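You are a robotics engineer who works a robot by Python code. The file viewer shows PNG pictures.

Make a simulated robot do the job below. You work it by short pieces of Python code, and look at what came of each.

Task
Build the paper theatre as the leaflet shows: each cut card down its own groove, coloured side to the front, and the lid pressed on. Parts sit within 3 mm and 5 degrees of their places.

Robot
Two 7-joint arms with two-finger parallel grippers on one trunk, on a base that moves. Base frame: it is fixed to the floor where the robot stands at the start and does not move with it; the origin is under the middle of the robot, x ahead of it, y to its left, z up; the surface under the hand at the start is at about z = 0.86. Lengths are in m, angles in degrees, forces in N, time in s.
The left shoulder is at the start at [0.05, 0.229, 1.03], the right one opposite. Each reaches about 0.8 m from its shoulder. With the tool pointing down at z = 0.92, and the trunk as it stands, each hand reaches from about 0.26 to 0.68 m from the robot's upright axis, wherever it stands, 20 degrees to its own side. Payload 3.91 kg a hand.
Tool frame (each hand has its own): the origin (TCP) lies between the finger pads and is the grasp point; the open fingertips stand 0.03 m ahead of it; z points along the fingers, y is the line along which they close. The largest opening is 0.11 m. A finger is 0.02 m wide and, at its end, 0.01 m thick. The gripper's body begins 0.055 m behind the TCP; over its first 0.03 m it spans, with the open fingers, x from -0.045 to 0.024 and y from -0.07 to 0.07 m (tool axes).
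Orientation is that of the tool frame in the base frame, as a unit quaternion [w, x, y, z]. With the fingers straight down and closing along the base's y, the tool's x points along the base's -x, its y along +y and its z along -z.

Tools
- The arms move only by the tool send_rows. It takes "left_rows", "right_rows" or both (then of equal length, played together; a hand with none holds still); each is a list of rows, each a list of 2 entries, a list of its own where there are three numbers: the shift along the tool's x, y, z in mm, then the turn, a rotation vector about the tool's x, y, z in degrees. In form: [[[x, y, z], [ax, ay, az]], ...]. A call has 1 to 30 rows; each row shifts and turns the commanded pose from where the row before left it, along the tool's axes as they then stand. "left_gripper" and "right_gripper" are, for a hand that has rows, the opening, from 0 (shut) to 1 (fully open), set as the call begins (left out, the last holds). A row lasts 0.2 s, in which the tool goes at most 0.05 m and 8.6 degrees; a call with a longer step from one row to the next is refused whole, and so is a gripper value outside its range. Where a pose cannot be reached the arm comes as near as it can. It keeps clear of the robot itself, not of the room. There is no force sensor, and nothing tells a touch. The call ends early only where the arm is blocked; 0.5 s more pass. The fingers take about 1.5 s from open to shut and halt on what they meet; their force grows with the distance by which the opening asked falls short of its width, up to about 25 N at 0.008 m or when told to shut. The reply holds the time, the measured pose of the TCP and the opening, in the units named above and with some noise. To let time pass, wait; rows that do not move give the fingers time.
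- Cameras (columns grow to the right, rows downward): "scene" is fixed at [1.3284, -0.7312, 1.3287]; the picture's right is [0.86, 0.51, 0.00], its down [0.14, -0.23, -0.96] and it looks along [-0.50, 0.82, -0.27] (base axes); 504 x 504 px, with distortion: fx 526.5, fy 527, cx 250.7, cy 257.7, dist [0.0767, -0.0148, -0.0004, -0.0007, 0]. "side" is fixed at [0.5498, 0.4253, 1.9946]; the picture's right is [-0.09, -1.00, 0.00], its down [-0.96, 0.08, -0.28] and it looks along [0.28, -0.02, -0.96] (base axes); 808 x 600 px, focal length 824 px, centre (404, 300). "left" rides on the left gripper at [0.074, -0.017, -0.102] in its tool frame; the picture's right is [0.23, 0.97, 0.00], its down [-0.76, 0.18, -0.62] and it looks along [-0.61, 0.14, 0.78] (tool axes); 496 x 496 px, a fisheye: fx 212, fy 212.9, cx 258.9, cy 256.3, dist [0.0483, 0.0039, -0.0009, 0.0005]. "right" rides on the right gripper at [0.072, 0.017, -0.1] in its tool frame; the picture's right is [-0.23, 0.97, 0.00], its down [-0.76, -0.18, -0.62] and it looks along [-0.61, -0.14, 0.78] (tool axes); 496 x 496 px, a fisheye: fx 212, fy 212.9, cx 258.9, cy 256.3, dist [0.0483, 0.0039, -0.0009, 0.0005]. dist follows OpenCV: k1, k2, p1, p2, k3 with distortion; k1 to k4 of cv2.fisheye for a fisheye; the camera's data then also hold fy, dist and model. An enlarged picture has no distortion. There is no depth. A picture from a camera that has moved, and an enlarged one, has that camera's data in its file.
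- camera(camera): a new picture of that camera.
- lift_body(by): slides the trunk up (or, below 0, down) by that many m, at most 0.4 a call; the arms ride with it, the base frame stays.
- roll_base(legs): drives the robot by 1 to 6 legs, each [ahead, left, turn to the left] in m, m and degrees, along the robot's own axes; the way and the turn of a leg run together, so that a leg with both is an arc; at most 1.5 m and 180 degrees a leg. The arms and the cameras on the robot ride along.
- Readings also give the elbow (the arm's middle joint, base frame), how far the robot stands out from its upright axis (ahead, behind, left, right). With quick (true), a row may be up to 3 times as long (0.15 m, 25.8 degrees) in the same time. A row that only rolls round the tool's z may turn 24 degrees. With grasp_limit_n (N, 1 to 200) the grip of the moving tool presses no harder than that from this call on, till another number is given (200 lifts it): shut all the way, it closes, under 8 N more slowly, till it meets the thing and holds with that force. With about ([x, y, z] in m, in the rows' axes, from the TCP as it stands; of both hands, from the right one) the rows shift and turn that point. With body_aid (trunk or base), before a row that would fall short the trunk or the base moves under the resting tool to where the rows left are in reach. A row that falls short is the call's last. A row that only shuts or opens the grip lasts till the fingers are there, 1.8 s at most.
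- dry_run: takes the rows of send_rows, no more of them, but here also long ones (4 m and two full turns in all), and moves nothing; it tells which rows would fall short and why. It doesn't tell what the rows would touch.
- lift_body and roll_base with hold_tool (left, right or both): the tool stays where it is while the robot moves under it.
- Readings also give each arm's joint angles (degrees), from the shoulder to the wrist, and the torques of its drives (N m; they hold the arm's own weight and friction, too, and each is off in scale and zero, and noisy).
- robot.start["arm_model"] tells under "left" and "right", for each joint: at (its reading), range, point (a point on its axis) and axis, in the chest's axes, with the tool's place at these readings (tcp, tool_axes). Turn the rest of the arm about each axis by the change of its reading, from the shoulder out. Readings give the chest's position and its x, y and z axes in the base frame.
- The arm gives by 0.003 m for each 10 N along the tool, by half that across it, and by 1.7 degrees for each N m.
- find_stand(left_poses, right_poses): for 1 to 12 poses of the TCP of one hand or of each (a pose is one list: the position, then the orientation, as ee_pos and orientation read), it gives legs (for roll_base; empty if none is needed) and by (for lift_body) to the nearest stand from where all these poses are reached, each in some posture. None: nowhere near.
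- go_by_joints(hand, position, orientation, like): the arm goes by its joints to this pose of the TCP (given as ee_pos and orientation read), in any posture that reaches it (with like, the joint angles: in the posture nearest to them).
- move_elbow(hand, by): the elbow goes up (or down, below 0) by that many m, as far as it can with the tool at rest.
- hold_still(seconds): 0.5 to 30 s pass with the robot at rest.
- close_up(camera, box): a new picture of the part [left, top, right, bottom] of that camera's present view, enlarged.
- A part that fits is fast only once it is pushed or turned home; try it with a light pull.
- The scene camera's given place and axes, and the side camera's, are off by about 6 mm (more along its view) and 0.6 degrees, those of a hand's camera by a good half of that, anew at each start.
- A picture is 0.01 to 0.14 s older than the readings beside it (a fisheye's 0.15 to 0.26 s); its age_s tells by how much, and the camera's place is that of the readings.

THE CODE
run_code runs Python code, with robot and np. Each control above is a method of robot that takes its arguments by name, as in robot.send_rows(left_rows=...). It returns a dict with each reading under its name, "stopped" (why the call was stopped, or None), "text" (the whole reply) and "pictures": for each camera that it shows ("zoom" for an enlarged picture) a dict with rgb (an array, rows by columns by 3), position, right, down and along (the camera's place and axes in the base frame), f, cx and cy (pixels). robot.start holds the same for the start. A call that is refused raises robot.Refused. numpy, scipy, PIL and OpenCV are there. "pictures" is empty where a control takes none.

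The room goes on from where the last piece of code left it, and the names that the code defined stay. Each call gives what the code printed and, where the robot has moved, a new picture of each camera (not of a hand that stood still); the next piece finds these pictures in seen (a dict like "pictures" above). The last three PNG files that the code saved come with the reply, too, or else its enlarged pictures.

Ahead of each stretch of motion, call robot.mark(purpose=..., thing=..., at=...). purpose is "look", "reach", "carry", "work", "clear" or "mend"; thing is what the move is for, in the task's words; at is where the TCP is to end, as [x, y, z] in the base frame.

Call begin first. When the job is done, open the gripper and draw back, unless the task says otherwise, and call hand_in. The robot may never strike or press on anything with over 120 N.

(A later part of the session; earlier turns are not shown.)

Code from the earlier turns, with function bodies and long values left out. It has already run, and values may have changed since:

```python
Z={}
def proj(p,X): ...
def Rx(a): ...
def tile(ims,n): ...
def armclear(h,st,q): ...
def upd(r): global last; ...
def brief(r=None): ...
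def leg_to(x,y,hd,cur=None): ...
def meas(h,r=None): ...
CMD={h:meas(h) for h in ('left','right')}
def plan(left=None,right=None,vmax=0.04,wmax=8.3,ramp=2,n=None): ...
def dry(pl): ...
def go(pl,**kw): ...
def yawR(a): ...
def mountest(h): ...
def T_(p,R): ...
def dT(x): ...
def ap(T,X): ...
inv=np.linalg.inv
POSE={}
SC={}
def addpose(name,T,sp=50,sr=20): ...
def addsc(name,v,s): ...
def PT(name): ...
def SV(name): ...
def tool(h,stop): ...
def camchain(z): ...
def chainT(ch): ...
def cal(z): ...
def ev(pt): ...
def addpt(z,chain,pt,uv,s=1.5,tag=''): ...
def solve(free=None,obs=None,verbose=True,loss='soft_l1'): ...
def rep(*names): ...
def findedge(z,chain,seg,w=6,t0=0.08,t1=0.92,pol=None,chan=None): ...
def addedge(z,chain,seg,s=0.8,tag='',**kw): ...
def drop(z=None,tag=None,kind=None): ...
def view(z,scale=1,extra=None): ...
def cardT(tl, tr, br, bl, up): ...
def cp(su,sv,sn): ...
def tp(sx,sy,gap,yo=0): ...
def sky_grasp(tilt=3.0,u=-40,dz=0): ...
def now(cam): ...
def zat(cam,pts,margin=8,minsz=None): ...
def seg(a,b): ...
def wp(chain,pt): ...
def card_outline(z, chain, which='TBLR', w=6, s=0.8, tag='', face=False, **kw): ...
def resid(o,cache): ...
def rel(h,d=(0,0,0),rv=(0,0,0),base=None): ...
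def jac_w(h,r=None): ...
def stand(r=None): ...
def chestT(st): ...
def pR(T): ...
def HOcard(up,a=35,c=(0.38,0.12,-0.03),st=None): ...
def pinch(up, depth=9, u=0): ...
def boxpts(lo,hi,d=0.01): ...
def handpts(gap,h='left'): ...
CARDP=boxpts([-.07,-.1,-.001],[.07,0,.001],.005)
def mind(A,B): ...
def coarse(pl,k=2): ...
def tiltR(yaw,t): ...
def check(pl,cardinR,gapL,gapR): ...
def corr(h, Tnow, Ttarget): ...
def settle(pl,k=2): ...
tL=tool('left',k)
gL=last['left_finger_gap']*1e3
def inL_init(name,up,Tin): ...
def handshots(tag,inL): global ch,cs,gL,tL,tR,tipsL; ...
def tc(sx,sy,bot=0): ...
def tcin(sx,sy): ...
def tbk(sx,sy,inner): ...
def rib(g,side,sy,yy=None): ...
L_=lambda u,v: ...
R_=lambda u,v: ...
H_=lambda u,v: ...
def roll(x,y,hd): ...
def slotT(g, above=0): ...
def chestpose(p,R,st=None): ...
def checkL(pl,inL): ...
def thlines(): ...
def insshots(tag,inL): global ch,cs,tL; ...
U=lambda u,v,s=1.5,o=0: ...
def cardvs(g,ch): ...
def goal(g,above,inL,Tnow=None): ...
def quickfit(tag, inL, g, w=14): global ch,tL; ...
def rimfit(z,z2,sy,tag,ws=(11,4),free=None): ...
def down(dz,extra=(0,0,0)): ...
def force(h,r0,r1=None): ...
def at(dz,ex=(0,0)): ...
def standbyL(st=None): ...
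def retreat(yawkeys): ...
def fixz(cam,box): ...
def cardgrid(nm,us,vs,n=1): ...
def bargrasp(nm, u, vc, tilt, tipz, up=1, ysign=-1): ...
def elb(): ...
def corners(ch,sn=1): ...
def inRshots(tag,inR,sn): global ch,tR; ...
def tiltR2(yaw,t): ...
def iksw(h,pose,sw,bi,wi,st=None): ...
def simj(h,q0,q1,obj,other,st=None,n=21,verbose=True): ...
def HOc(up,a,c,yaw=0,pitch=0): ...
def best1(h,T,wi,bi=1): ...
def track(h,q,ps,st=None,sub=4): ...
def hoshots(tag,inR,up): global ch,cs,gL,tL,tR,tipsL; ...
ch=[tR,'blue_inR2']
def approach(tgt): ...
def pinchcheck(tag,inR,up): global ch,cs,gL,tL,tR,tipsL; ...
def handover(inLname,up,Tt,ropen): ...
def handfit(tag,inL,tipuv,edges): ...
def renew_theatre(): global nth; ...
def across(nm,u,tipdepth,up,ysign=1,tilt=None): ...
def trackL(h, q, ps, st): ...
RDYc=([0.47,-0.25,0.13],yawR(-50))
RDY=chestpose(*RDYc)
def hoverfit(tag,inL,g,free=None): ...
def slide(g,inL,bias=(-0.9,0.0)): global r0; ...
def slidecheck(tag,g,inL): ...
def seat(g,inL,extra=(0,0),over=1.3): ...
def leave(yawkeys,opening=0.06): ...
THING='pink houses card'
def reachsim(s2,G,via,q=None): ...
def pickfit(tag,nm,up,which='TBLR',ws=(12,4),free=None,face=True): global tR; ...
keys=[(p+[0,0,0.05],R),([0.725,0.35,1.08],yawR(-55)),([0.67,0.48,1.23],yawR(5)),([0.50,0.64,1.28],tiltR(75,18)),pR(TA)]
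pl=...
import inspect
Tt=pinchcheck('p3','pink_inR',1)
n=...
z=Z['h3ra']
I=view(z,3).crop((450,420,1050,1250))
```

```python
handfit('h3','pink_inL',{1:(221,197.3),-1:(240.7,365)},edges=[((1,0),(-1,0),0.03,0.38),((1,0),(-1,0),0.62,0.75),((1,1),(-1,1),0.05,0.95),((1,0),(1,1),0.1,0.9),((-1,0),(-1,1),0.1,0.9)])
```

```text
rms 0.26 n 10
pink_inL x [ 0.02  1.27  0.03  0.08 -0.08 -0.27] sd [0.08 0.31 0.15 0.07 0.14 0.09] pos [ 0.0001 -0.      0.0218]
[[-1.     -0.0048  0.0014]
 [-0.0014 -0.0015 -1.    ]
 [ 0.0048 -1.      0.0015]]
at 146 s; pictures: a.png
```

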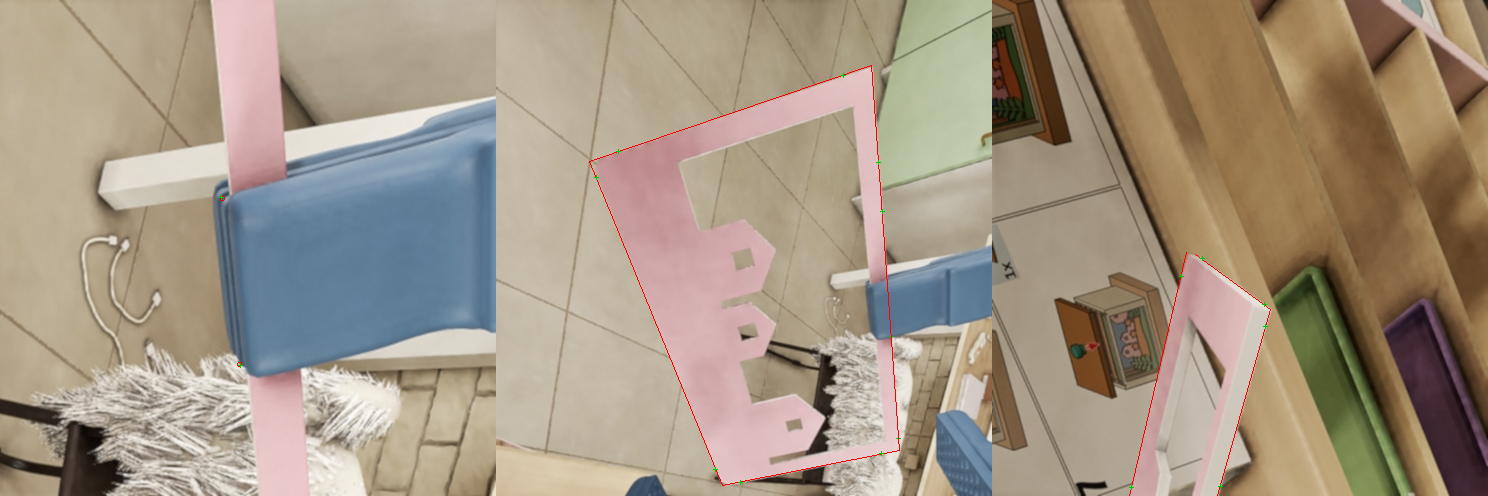

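```python
inL='pink_inL'; hov=pR(slotT(2,116)@inv(PT(inL))); print(hov[0], leg_to(0.055,0.615,-65))
print('card low z',ap(T_(*meas('left'))@PT(inL),CARDP)[:,2].min())
robot.mark(purpose='carry',thing=THING,at=hov[0].round(3).tolist())
roll(0.055,0.615,-65)
for h in CMD: CMD[h]=meas(h)
```

```text
[0.8099 0.6579 1.127 ] [-0.07457372723423566, 0.34163979654412985, -108.2]
card low z 1.1698117806495583
left meas-cmd [-1.9 -0.1  1.2] [-0.23 -0.11  0.19]
right meas-cmd [-2.8  0.3 -0.3] [-0.01 -0.12 -0.1 ]
t 150.3 stopped None base [0.0554, 0.6118, -65.2] chest [0.0504, 0.6145, 1.24]
left [0.3778, 0.346, 1.2644] [-0.183, 0.506, 0.793, -0.285] gap 0.0008 
   q [-26.4, 121.8, 44.5, 110.8, 153.0, -67.4, 34.4] elbow [0.5502, 0.6905, 1.3887] tq [7.83, 5.49, 5.45, -2.88, 0.49, 0.41, 0.04]
right [0.2929, 0.2662, 1.2608] [0.227, 0.489, 0.762, 0.358] gap 0.1096 
   q [98.4, 25.3, -74.0, 99.4, -67.0, 59.0, -104.5] elbow [-0.1201, 0.1669, 1.289] tq [12.9, 0.47, 6.49, -1.42, 0.2, -0.75, 0.04]
at 150 s; pictures: scene, right, left, side
```

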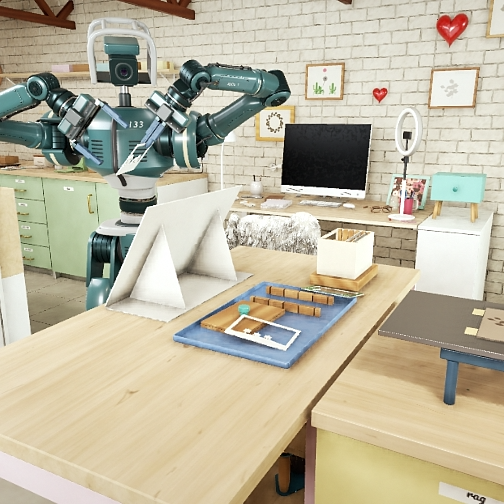

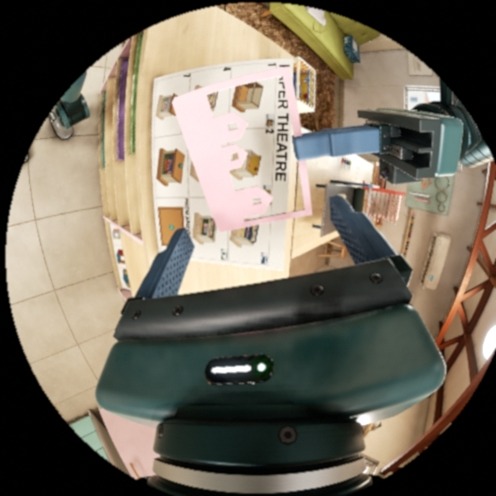

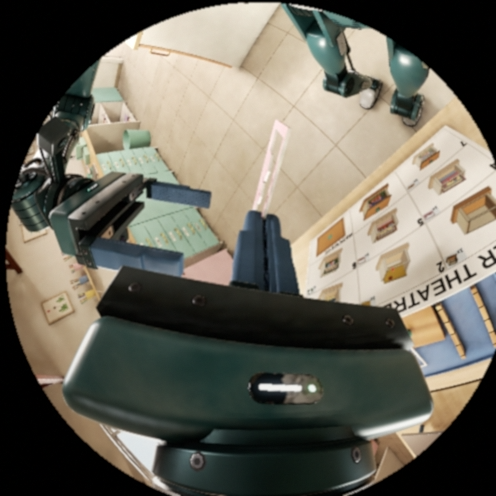

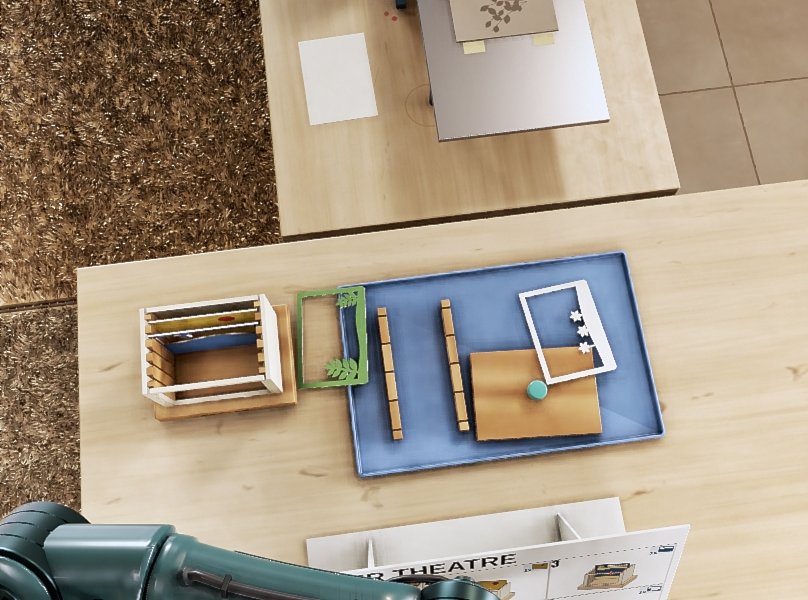

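```python
RDY=chestpose(*RDYc); print(RDY[0], CMD['right'][0], (inv(chestT())@T_(*CMD['right']))[:3,3])
keys=[([0.52,0.37,1.29],yawR(22)@Rx(18)),([0.68,0.48,1.27],yawR(12)),([hov[0][0]-0.02,0.635,1.175],yawR(4)),hov]
pl=plan(left=keys,right=[RDY]); n=len(pl['left']); print(n)
pr=plan(right=[RDY])['right']; print(len(pr))
pl['right']=pr+[pr[-1]]*(n-len(pr)) if len(pr)<n else pl['right']
pl=settle(pl)
checkL(pl,PT(inL)); print(dry(pl)['text'])
for h in ('left','right'):
    Qs,err=trackL(h,last[h+'_joint angles'],pl[h],stand()); print(h,Qs[-1].round(),round(err,4),round(min(armclear(h,stand(),q) for q in Qs),3))
```

```text
Traceback (most recent call last):
  File "code105", line 1, in <module>
    RDY=chestpose(*RDYc); print(RDY[0], CMD['right'][0], (inv(chestT())@T_(*CMD['right']))[:3,3])
                                                              ~~~~~~^^
TypeError: chestT() missing 1 required positional argument: 'st'
at 150 s; pictures: none, as the robot has not moved
```

```python
RDY=chestpose(*RDYc); print(RDY[0], CMD['right'][0])
keys=[([0.52,0.37,1.29],yawR(22)@Rx(18)),([0.68,0.48,1.27],yawR(12)),([hov[0][0]-0.02,0.635,1.175],yawR(4)),hov]
pl=plan(left=keys,right=[RDY]); n=len(pl['left']); print(n)
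pr=plan(right=[RDY])['right']; print(len(pr))
pl['right']=pr+[pr[-1]]*(n-len(pr)) if len(pr)<n else pl['right']
pl=settle(pl)
checkL(pl,PT(inL)); print(dry(pl)['text'])
for h in ('left','right'):
    Qs,err=trackL(h,last[h+'_joint angles'],pl[h],stand()); print(h,Qs[-1].round(),round(err,4),round(min(armclear(h,stand(),q) for q in Qs),3))
```

```text
[0.0206 0.083  1.37  ] [0.2929 0.2662 1.2608]
20
20
leaflet, theatre, other hand [0.043 0.016 0.053]
22 rows: every row is in reach
every row is in reach
left [ 38. 101. -36.  65.  97. -95. -54.] 0.0 0.095
right [ 142.   33. -117.   68.  -53.  110.   -8.] 0.0 0.215
at 150 s; pictures: scene, side
```

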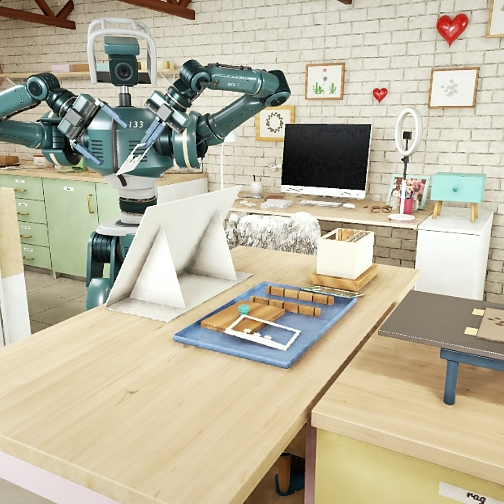

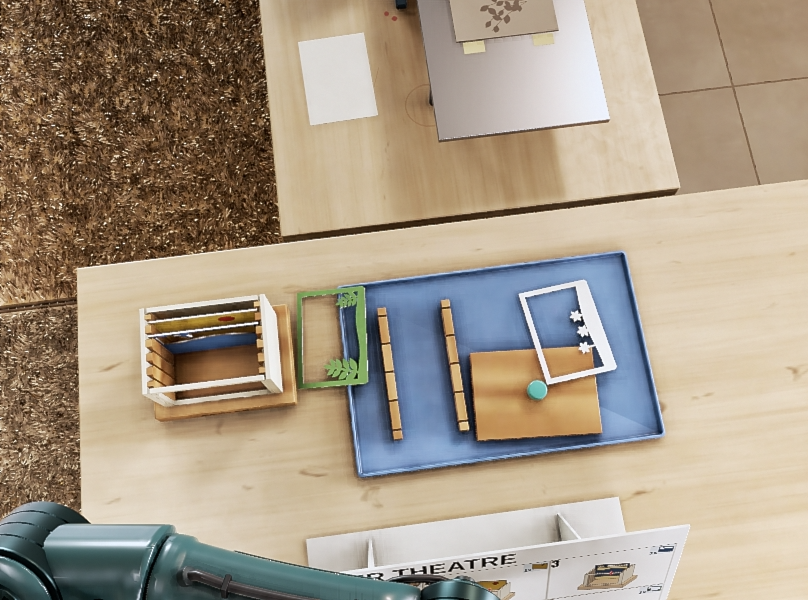

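```python
go(pl); brief()
insshots('i3',inL)
```

```text
left meas-cmd mm [-1.2  2.3 -0.7] deg [-0.04  0.09  0.18]
right meas-cmd mm [ 1.4  0.4 -0.2] deg [-0.05 -0.22  0.38]
t 155.0 stopped None base [0.0553, 0.6118, -65.2] chest [0.0516, 0.6148, 1.2385]
left [0.8087, 0.6602, 1.1263] [0.001, 0.692, 0.722, -0.003] gap 0.0008 
   q [30.0, 103.3, -33.5, 65.0, 101.9, -92.3, -54.1] elbow [0.5488, 0.8079, 1.2973] tq [3.22, 14.25, 5.75, -0.81, -0.03, 0.04, 0.1]
right [0.022, 0.0834, 1.3698] [0.0, 0.977, -0.215, 0.002] gap 0.1096 
   q [139.9, 33.5, -113.2, 67.8, -54.4, 111.3, -7.5] elbow [-0.2009, 0.2449, 1.4342] tq [11.28, -2.35, 4.61, -2.89, -0.05, -0.07, 0.01]
at 155 s; pictures: scene, right, left, side, a.png, b.png, c.png
```

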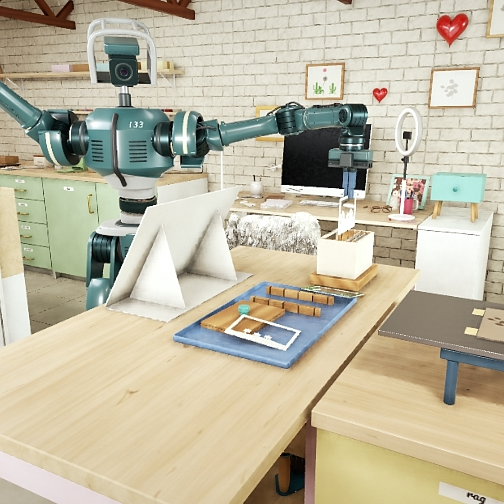

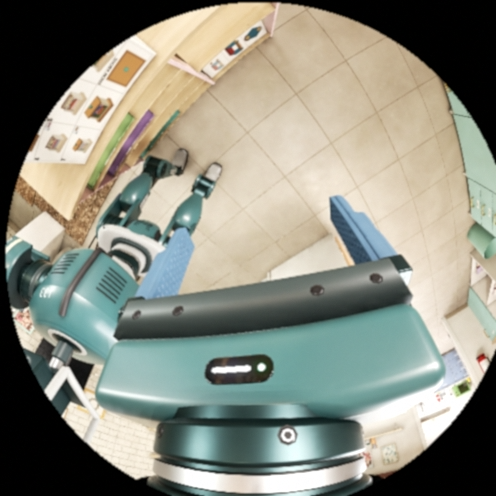

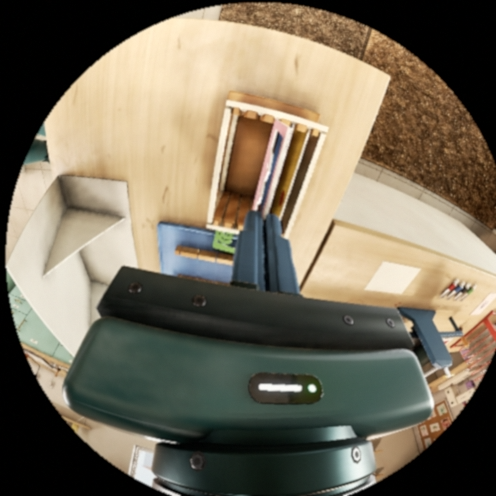

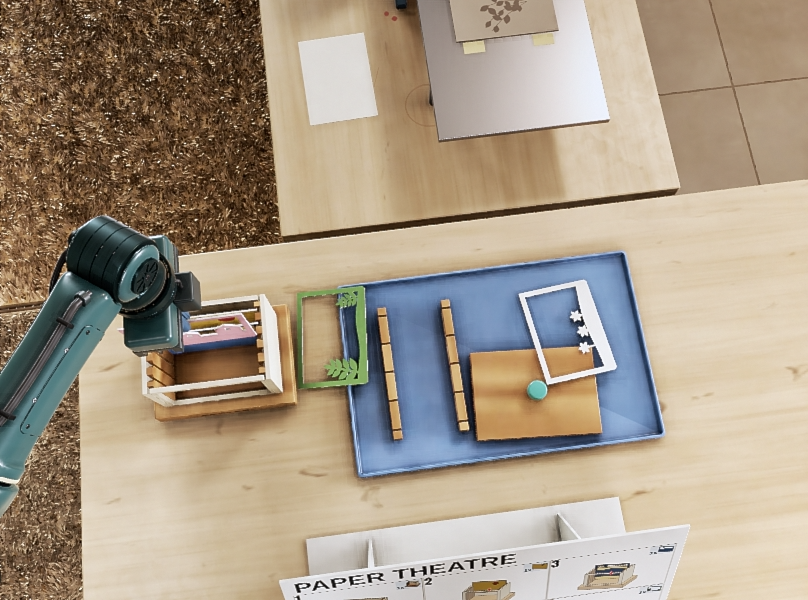

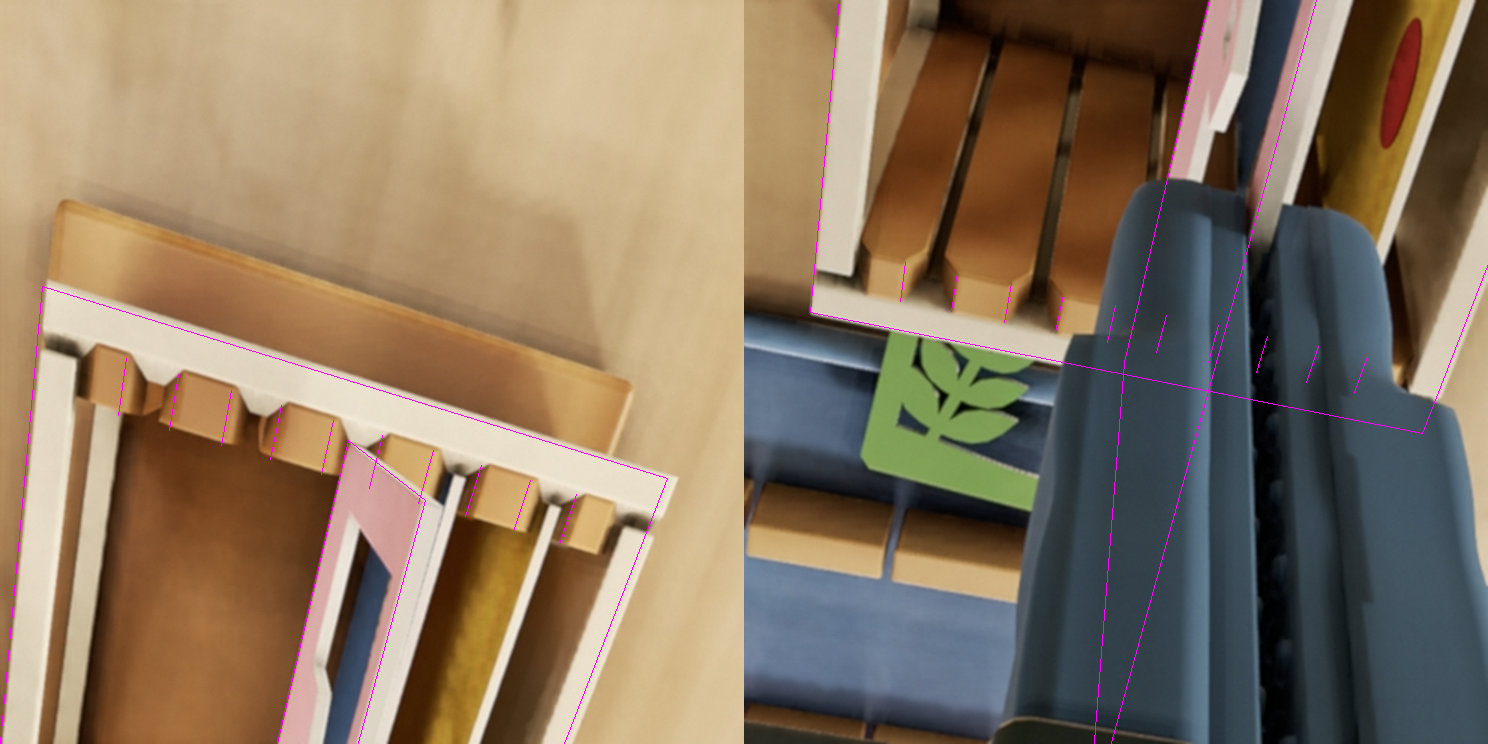

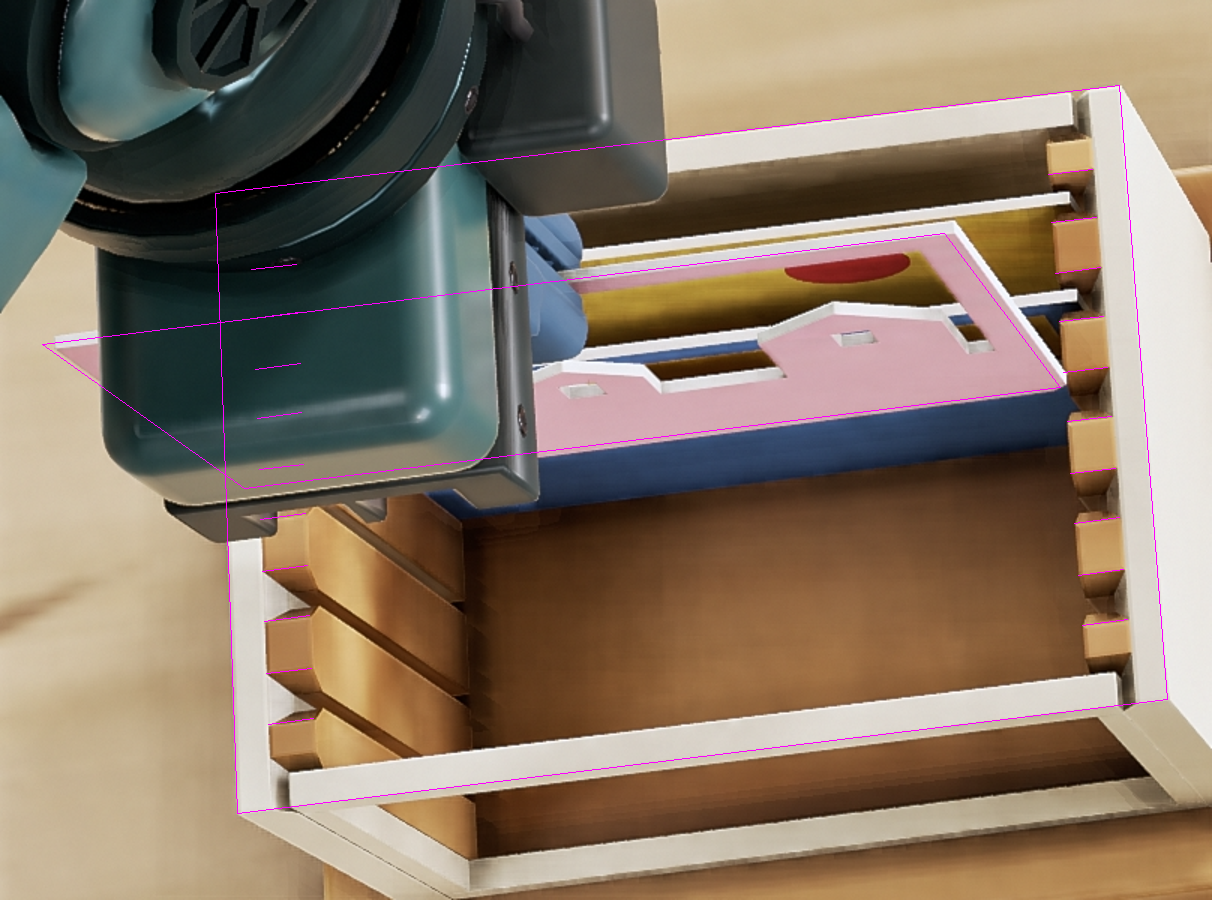

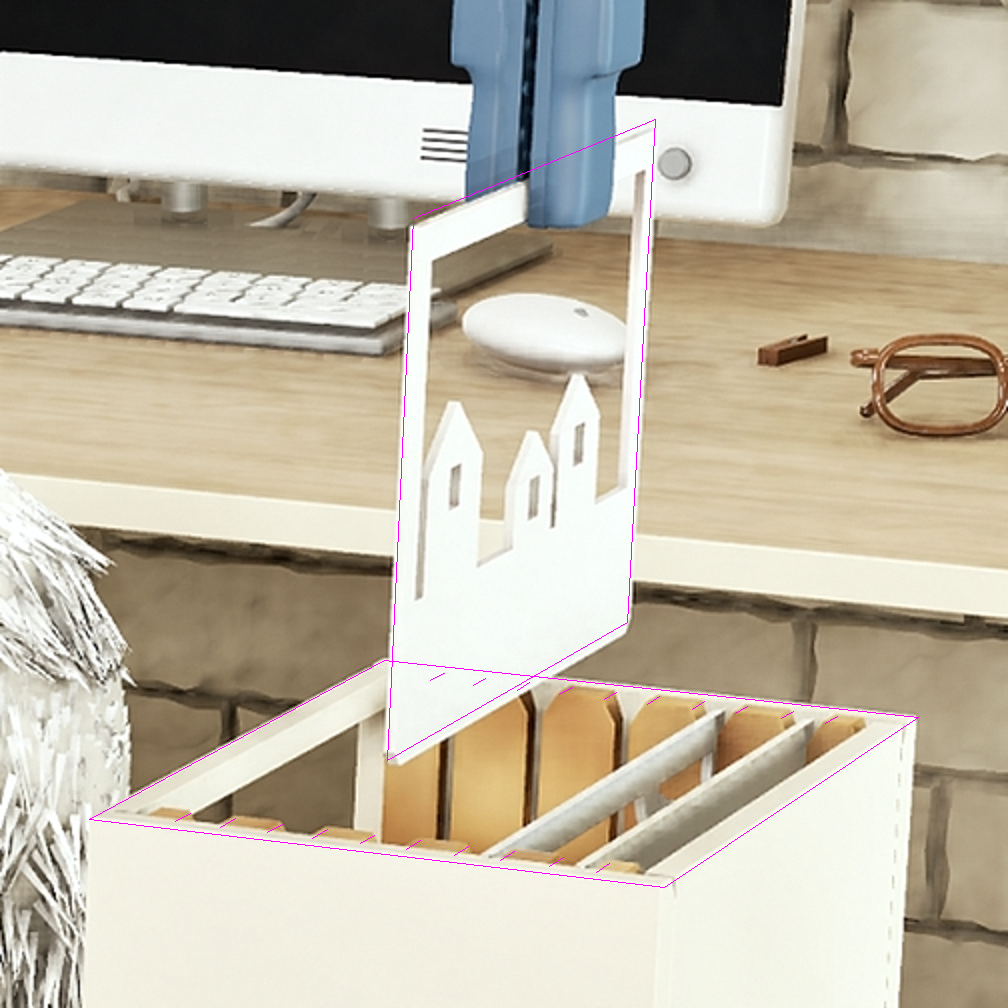

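```python
hoverfit('i3',inL,2)
```

```text
rms 1.31 n 20
  big i3 sdT [-3.8 -3.5]
left@52 x [-1.39 -0.97  1.76 -0.12  0.19 -0.14] sd [0.32 0.29 0.23 0.12 0.12 0.09] pos [0.8078 0.6588 1.1245]
pink_inL x [ 0.03  1.33  0.03  0.14 -0.04 -0.24] sd [0.07 0.13 0.11 0.06 0.1  0.08] pos [ 0.     -0.      0.0217]
card vs seat: bottom corners (u,v,n) mm [[-70.86, 113.73, 2.39], [68.54, 113.43, 1.5]] rot [ 0.08  0.37 -0.12]
true-cmd now [-2.1371  0.8145 -2.4845]
at 155 s; pictures: a.png, b.png
```

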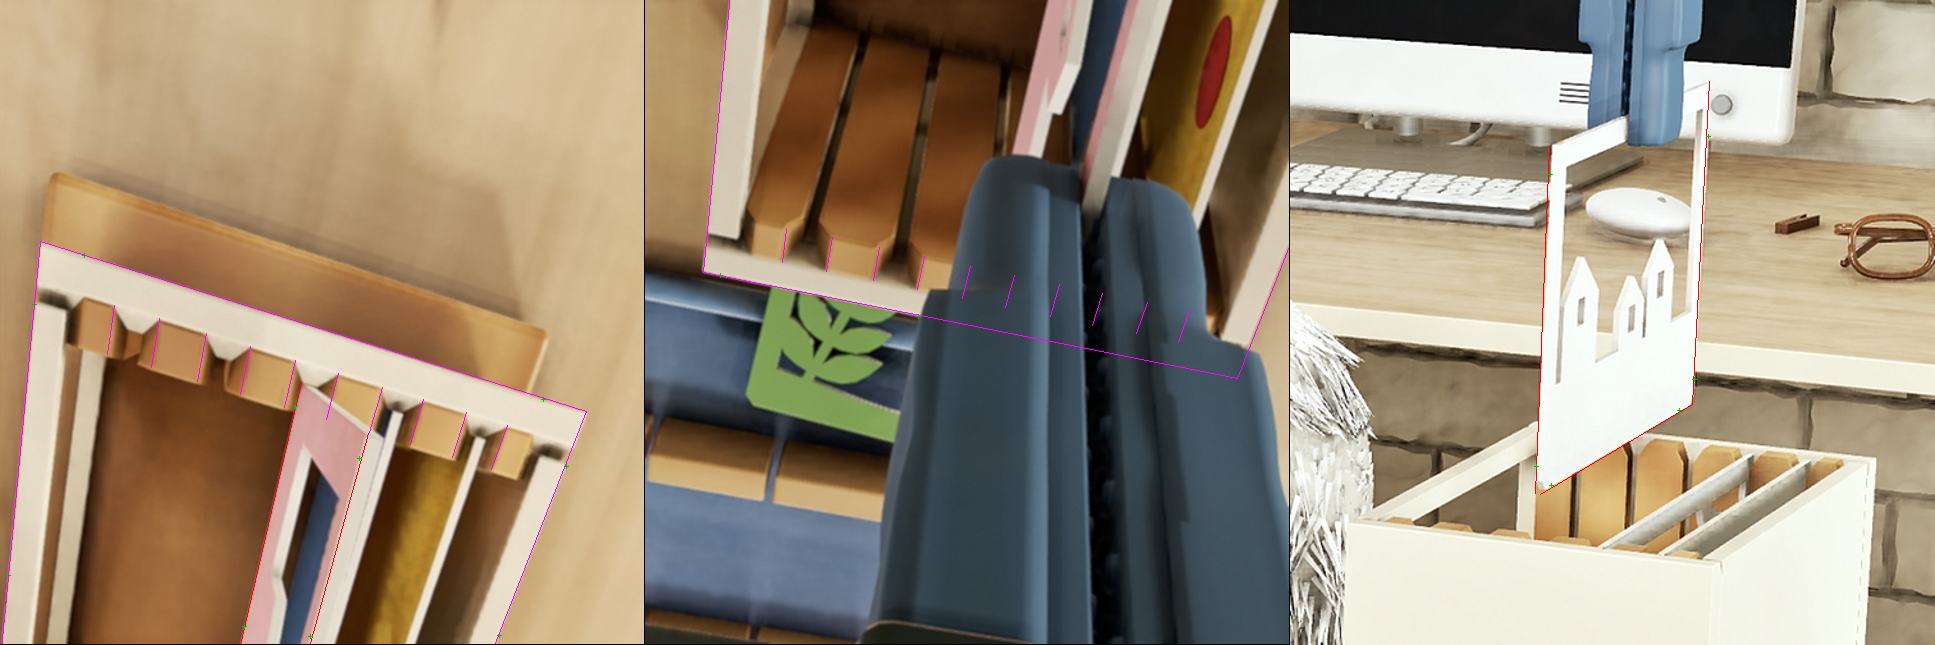

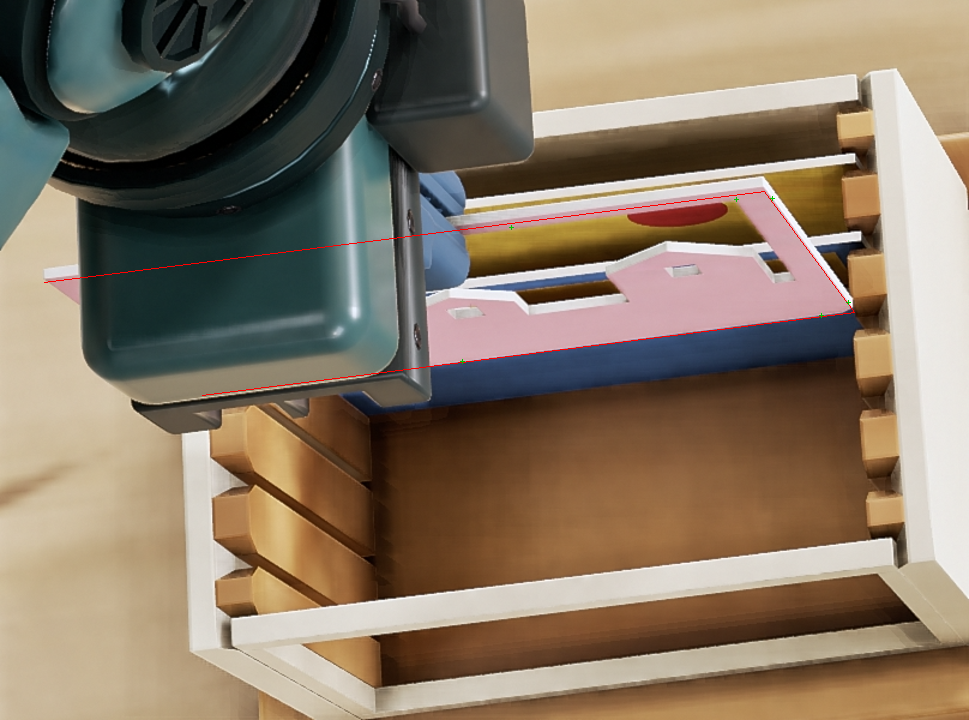

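```python
drop(tag='i3 sdT'); solve(free=[tL,inL]); rep(tL,inL); cardvs(2,ch); print('true-cmd now',(PT(tL)[:3,3]-CMD['left'][0])*1e3)
```

```text
rms 0.62 n 19
left@52 x [-1.33 -0.48  1.63  0.07  0.18 -0.15] sd [0.25 0.23 0.23 0.09 0.1  0.09] pos [0.8083 0.6588 1.1247]
pink_inL x [ 0.02  1.39 -0.05  0.09  0.02 -0.22] sd [0.07 0.14 0.11 0.06 0.09 0.08] pos [0.0001 0.     0.0217]
card vs seat: bottom corners (u,v,n) mm [[-70.87, 113.87, 2.39], [68.52, 113.66, 1.33]] rot [-0.15  0.44 -0.09]
true-cmd now [-1.6443  0.9007 -2.3573]
at 155 s; pictures: none, as the robot has not moved
```

```python
slide(2,inL,bias=(0,0))
slidecheck('s3',2,inL)
```

```text
left meas-cmd mm [-1.8  1.3  1.4] deg [ 0.04  0.08 -0.03]
t 158.0 stopped None base [0.0553, 0.6118, -65.2] chest [0.0516, 0.6148, 1.2385]
left [0.81, 0.6581, 1.0277] [0.002, 0.696, 0.718, -0.002] gap 0.0008 
   q [30.3, 100.5, -49.5, 67.1, 106.1, -76.5, -54.7] elbow [0.5573, 0.8079, 1.2845] tq [3.3, 13.07, 5.64, -1.73, -0.01, 0.0, -0.02]
right [0.022, 0.0834, 1.3697] [0.0, 0.977, -0.215, 0.002] gap 0.1096 
   q [139.9, 33.5, -113.1, 67.8, -54.4, 111.3, -7.5] elbow [-0.2009, 0.2449, 1.4342] tq [11.42, -3.0, 4.38, -3.13, 0.02, -0.04, 0.03]
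(array([-0.1, -0.1,  0.8]), array([ 0.08, -1.18, -0.11, -0.92,  0.02, -0.04, -0.12]))
rms 0.27 n 6
card vs seat: bottom corners (u,v,n) mm [[-69.63, 23.49, -1.95], [69.77, 23.68, -1.41]] rot [ 0.09 -0.22  0.08]
top centre [-0.07 23.58 -1.52] true-cmd now [-0.4546  1.3073  8.2171]
at 158 s; pictures: scene, left, side, a.png
```

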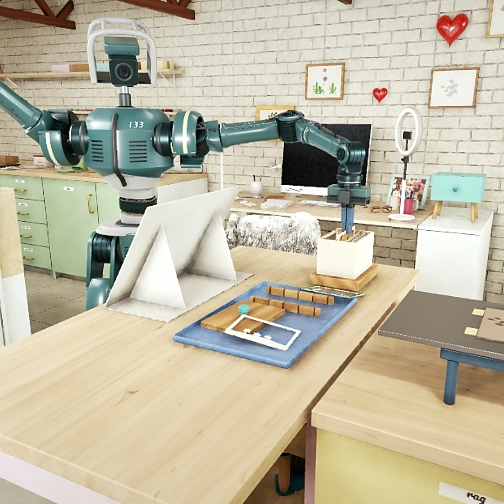

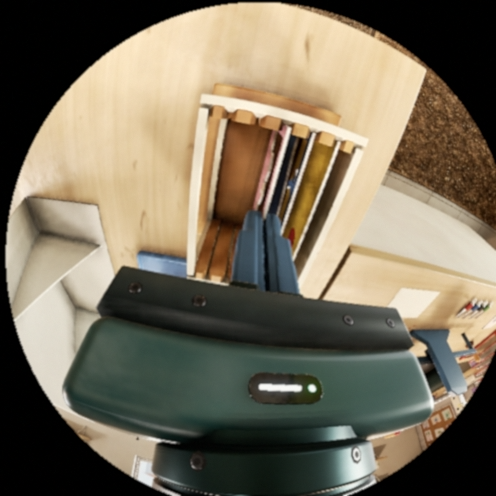

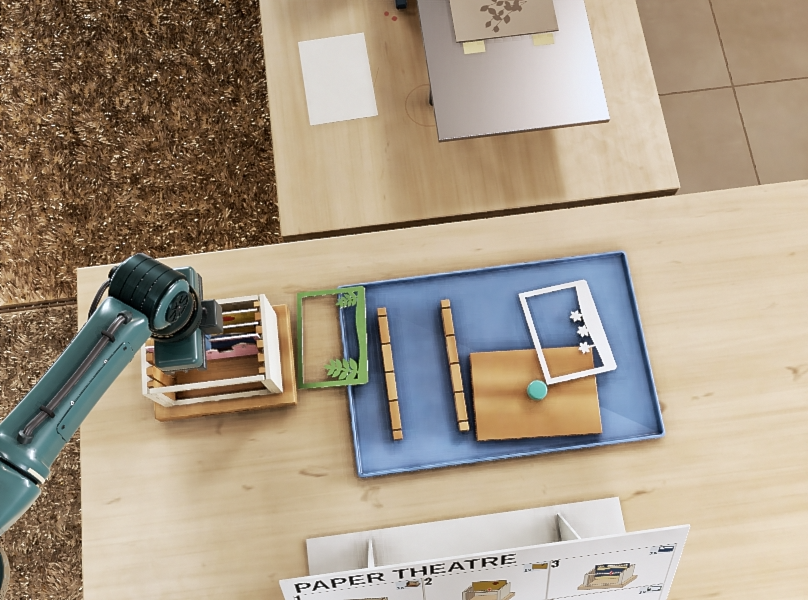

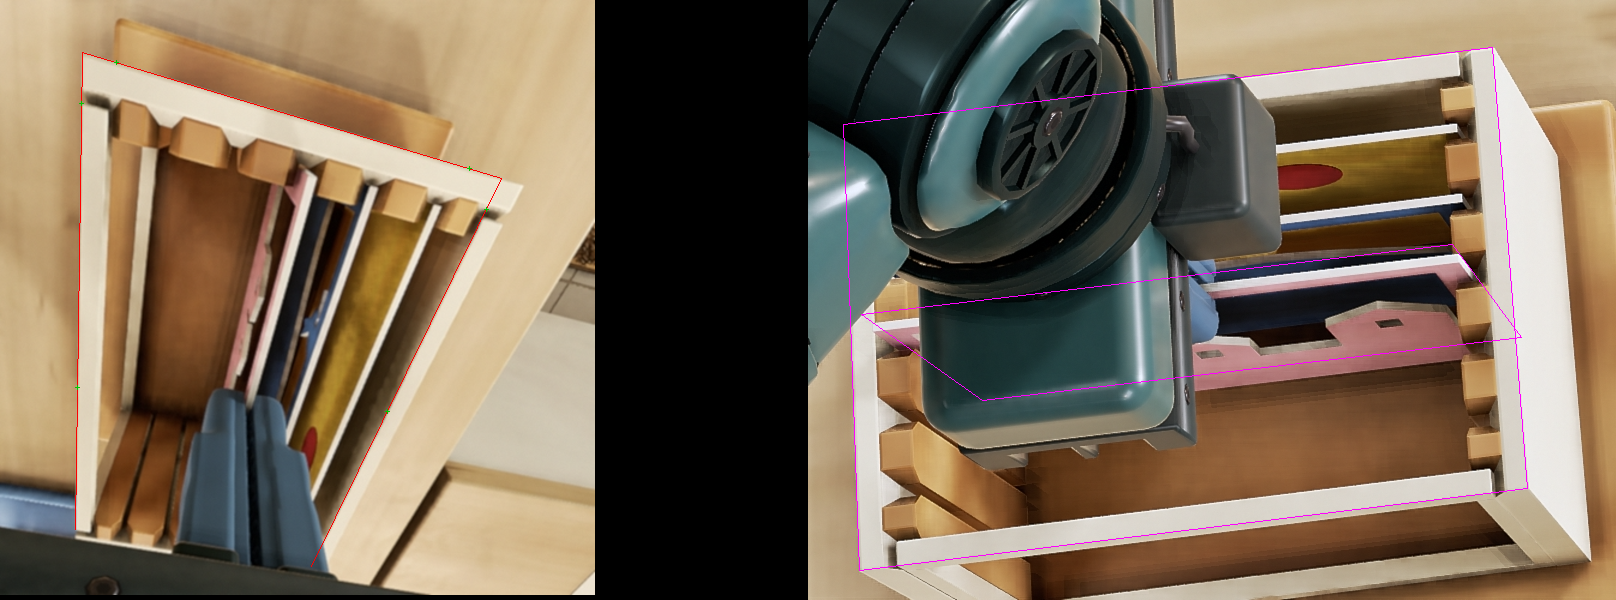

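```python
z,z2=Z['s3ln'],Z['s3la']; drop(tag='s3 rim')
addpt(z2,['th'],tc(1,1),U(523,186,1.2),2,'s3 c'); addpt(z2,['th'],tc(-1,1),U(83,52,1.2),2,'s3 c')
solve(free=[tL],verbose=False); drop(tag='s3 c'); rimfit(z,z2,1,'s3',ws=(5,4))
T=cardvs(2,ch); print('top centre',(T[:3,3]*1e3).round(2),'true-cmd now',(PT(tL)[:3,3]-CMD['left'][0])*1e3)
zd=fixz('side',[135,285,285,400]); c=corners(ch)
tile([view(z2,1.2),view(zd,1.0,extra=thlines()[:1]+[c+c[:1]])],2).save('a.png')
```

```text
rms 0.26 n 6
card vs seat: bottom corners (u,v,n) mm [[-69.81, 15.33, 0.14], [69.59, 15.56, 0.63]] rot [ 0.08 -0.2   0.09]
top centre [-0.27 15.44  0.53] true-cmd now [-2.5028  1.4368  0.079 ]
at 158 s; pictures: a.png
```

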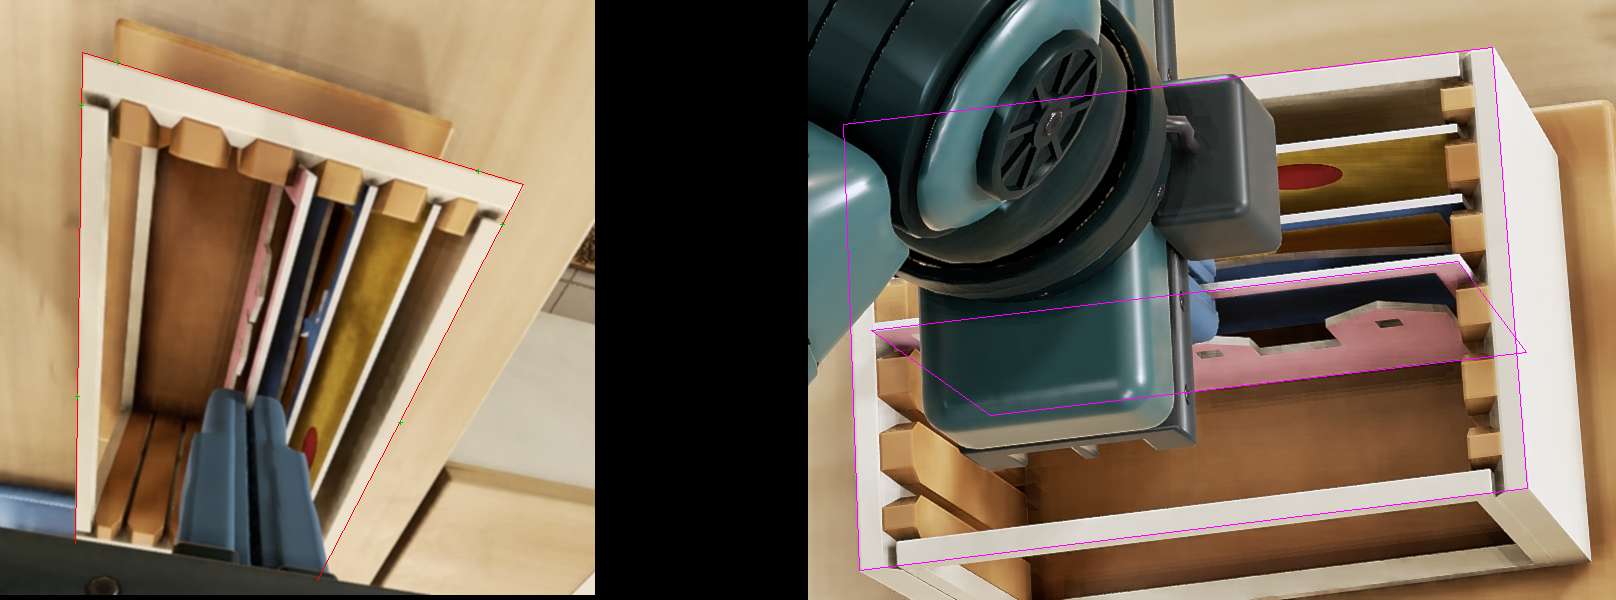

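```python
def slidecheck(tag,g,inL,ws=(7,4)):
    z,z2,sy=quickfit(tag,inL,g)
    POSE[tL]['x'][:3]=PT(tL)[:3,:3].T@np.array([-0.6,-0.5,-1.4])
    rimfit(z,z2,sy,tag,ws=ws); T=cardvs(g,ch); print('top centre',(T[:3,3]*1e3).round(2),'true-cmd now',(PT(tL)[:3,3]-CMD['left'][0])*1e3)
    zd=fixz('side',[135,285,285,400]); c=corners(ch)
    tile([view(z2,1.2),view(zd,1.0,extra=thlines()[:1]+[c+c[:1]])],2).save('a.png')
seat(2,inL,extra=(-0.3,0))
slidecheck('t3',2,inL)
```

```text
left meas-cmd mm [-1.4  1.6  2.4] deg [ 0.12 -0.   -0.03]
(array([ 0. , -0.4,  3.1]), array([ 0.01, -1.21, -1.49, -0.59,  0.04, -0.04, -0.06])) (array([ 0.1, -0.2,  2.3]), array([-0.07, -0.03, -1.38,  0.33,  0.02,  0.  ,  0.06]))
rms 0.21 n 6
card vs seat: bottom corners (u,v,n) mm [[-69.78, -0.35, -0.21], [69.62, -0.3, 0.33]] rot [ 0.16 -0.22  0.02]
top centre [-0.12 -0.33  0.35] true-cmd now [-2.5823  1.5164  1.0527]
at 160 s; pictures: scene, left, side, a.png
```

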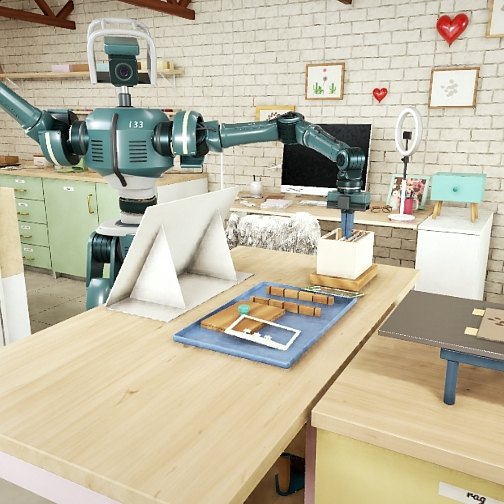

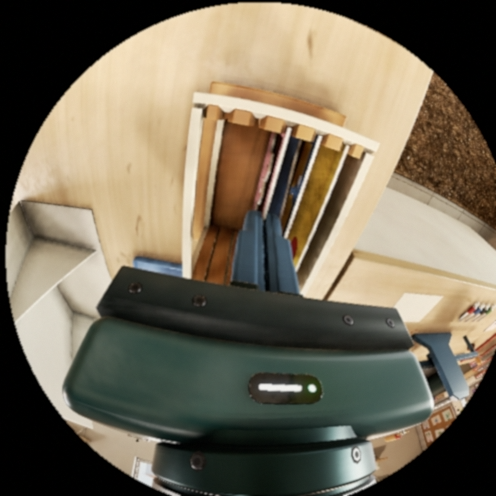

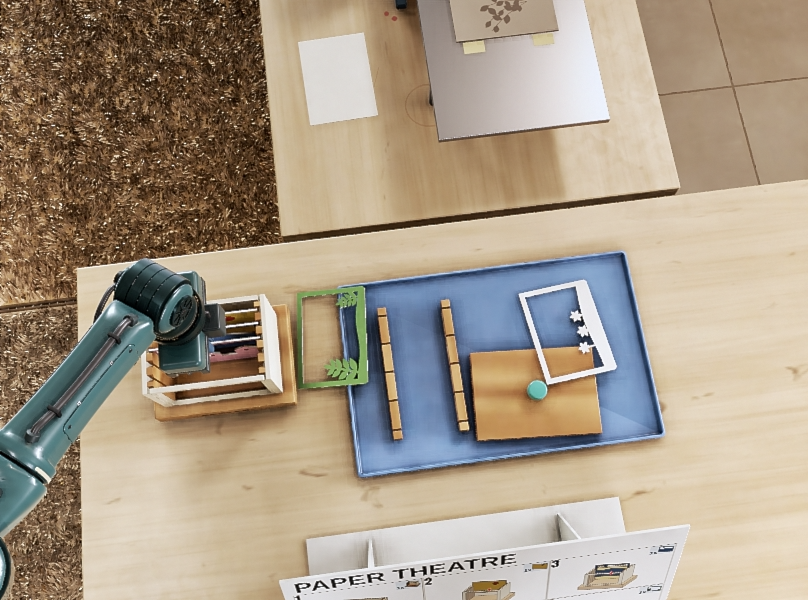

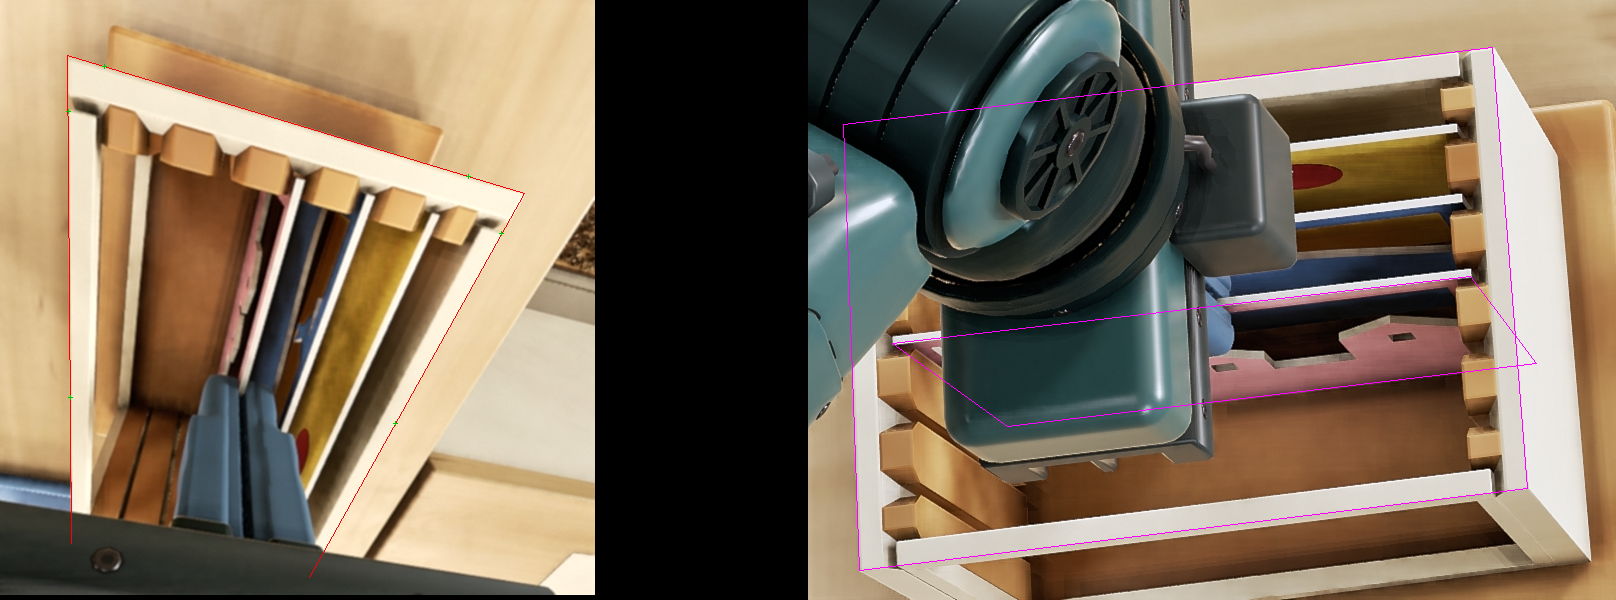

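```python
leave([([0.72,0.54,1.20],yawR(10)),([0.53,0.40,1.28],yawR(22)@Rx(18))])
```

```text
end [-17. 123.  37. 104. 159. -76.  29.] 0.0 leaflet 0.117 0.079
23 rows: every row is in reach
left meas-cmd mm [-1.5  0.8  0.1] deg [-0.11  0.05  0.01]
t 165.0 stopped None base [0.0553, 0.6118, -65.2] chest [0.0515, 0.6148, 1.2386]
left [0.4091, 0.3631, 1.3045] [-0.184, 0.506, 0.791, -0.289] gap 0.0059 
   q [-19.6, 121.2, 40.6, 104.2, 156.9, -76.4, 31.1] elbow [0.5447, 0.7103, 1.3961] tq [6.83, 6.68, 5.65, -3.43, 0.65, 0.38, 0.0]
right [0.0219, 0.0835, 1.3698] [0.0, 0.977, -0.215, 0.002] gap 0.1096 
   q [139.9, 33.5, -113.1, 67.9, -54.4, 111.3, -7.5] elbow [-0.2009, 0.2449, 1.4342] tq [11.64, -2.83, 4.41, -3.0, 0.01, -0.06, 0.03]
rms 0.92 n 4
th x [ 0.07  0.01  0.   -0.    0.   -0.01] sd [0.07 0.09 0.02 0.01 0.01 0.06] pos [0.8099 0.6579 0.9898]
at 165 s; pictures: scene, left, side, b.png
```

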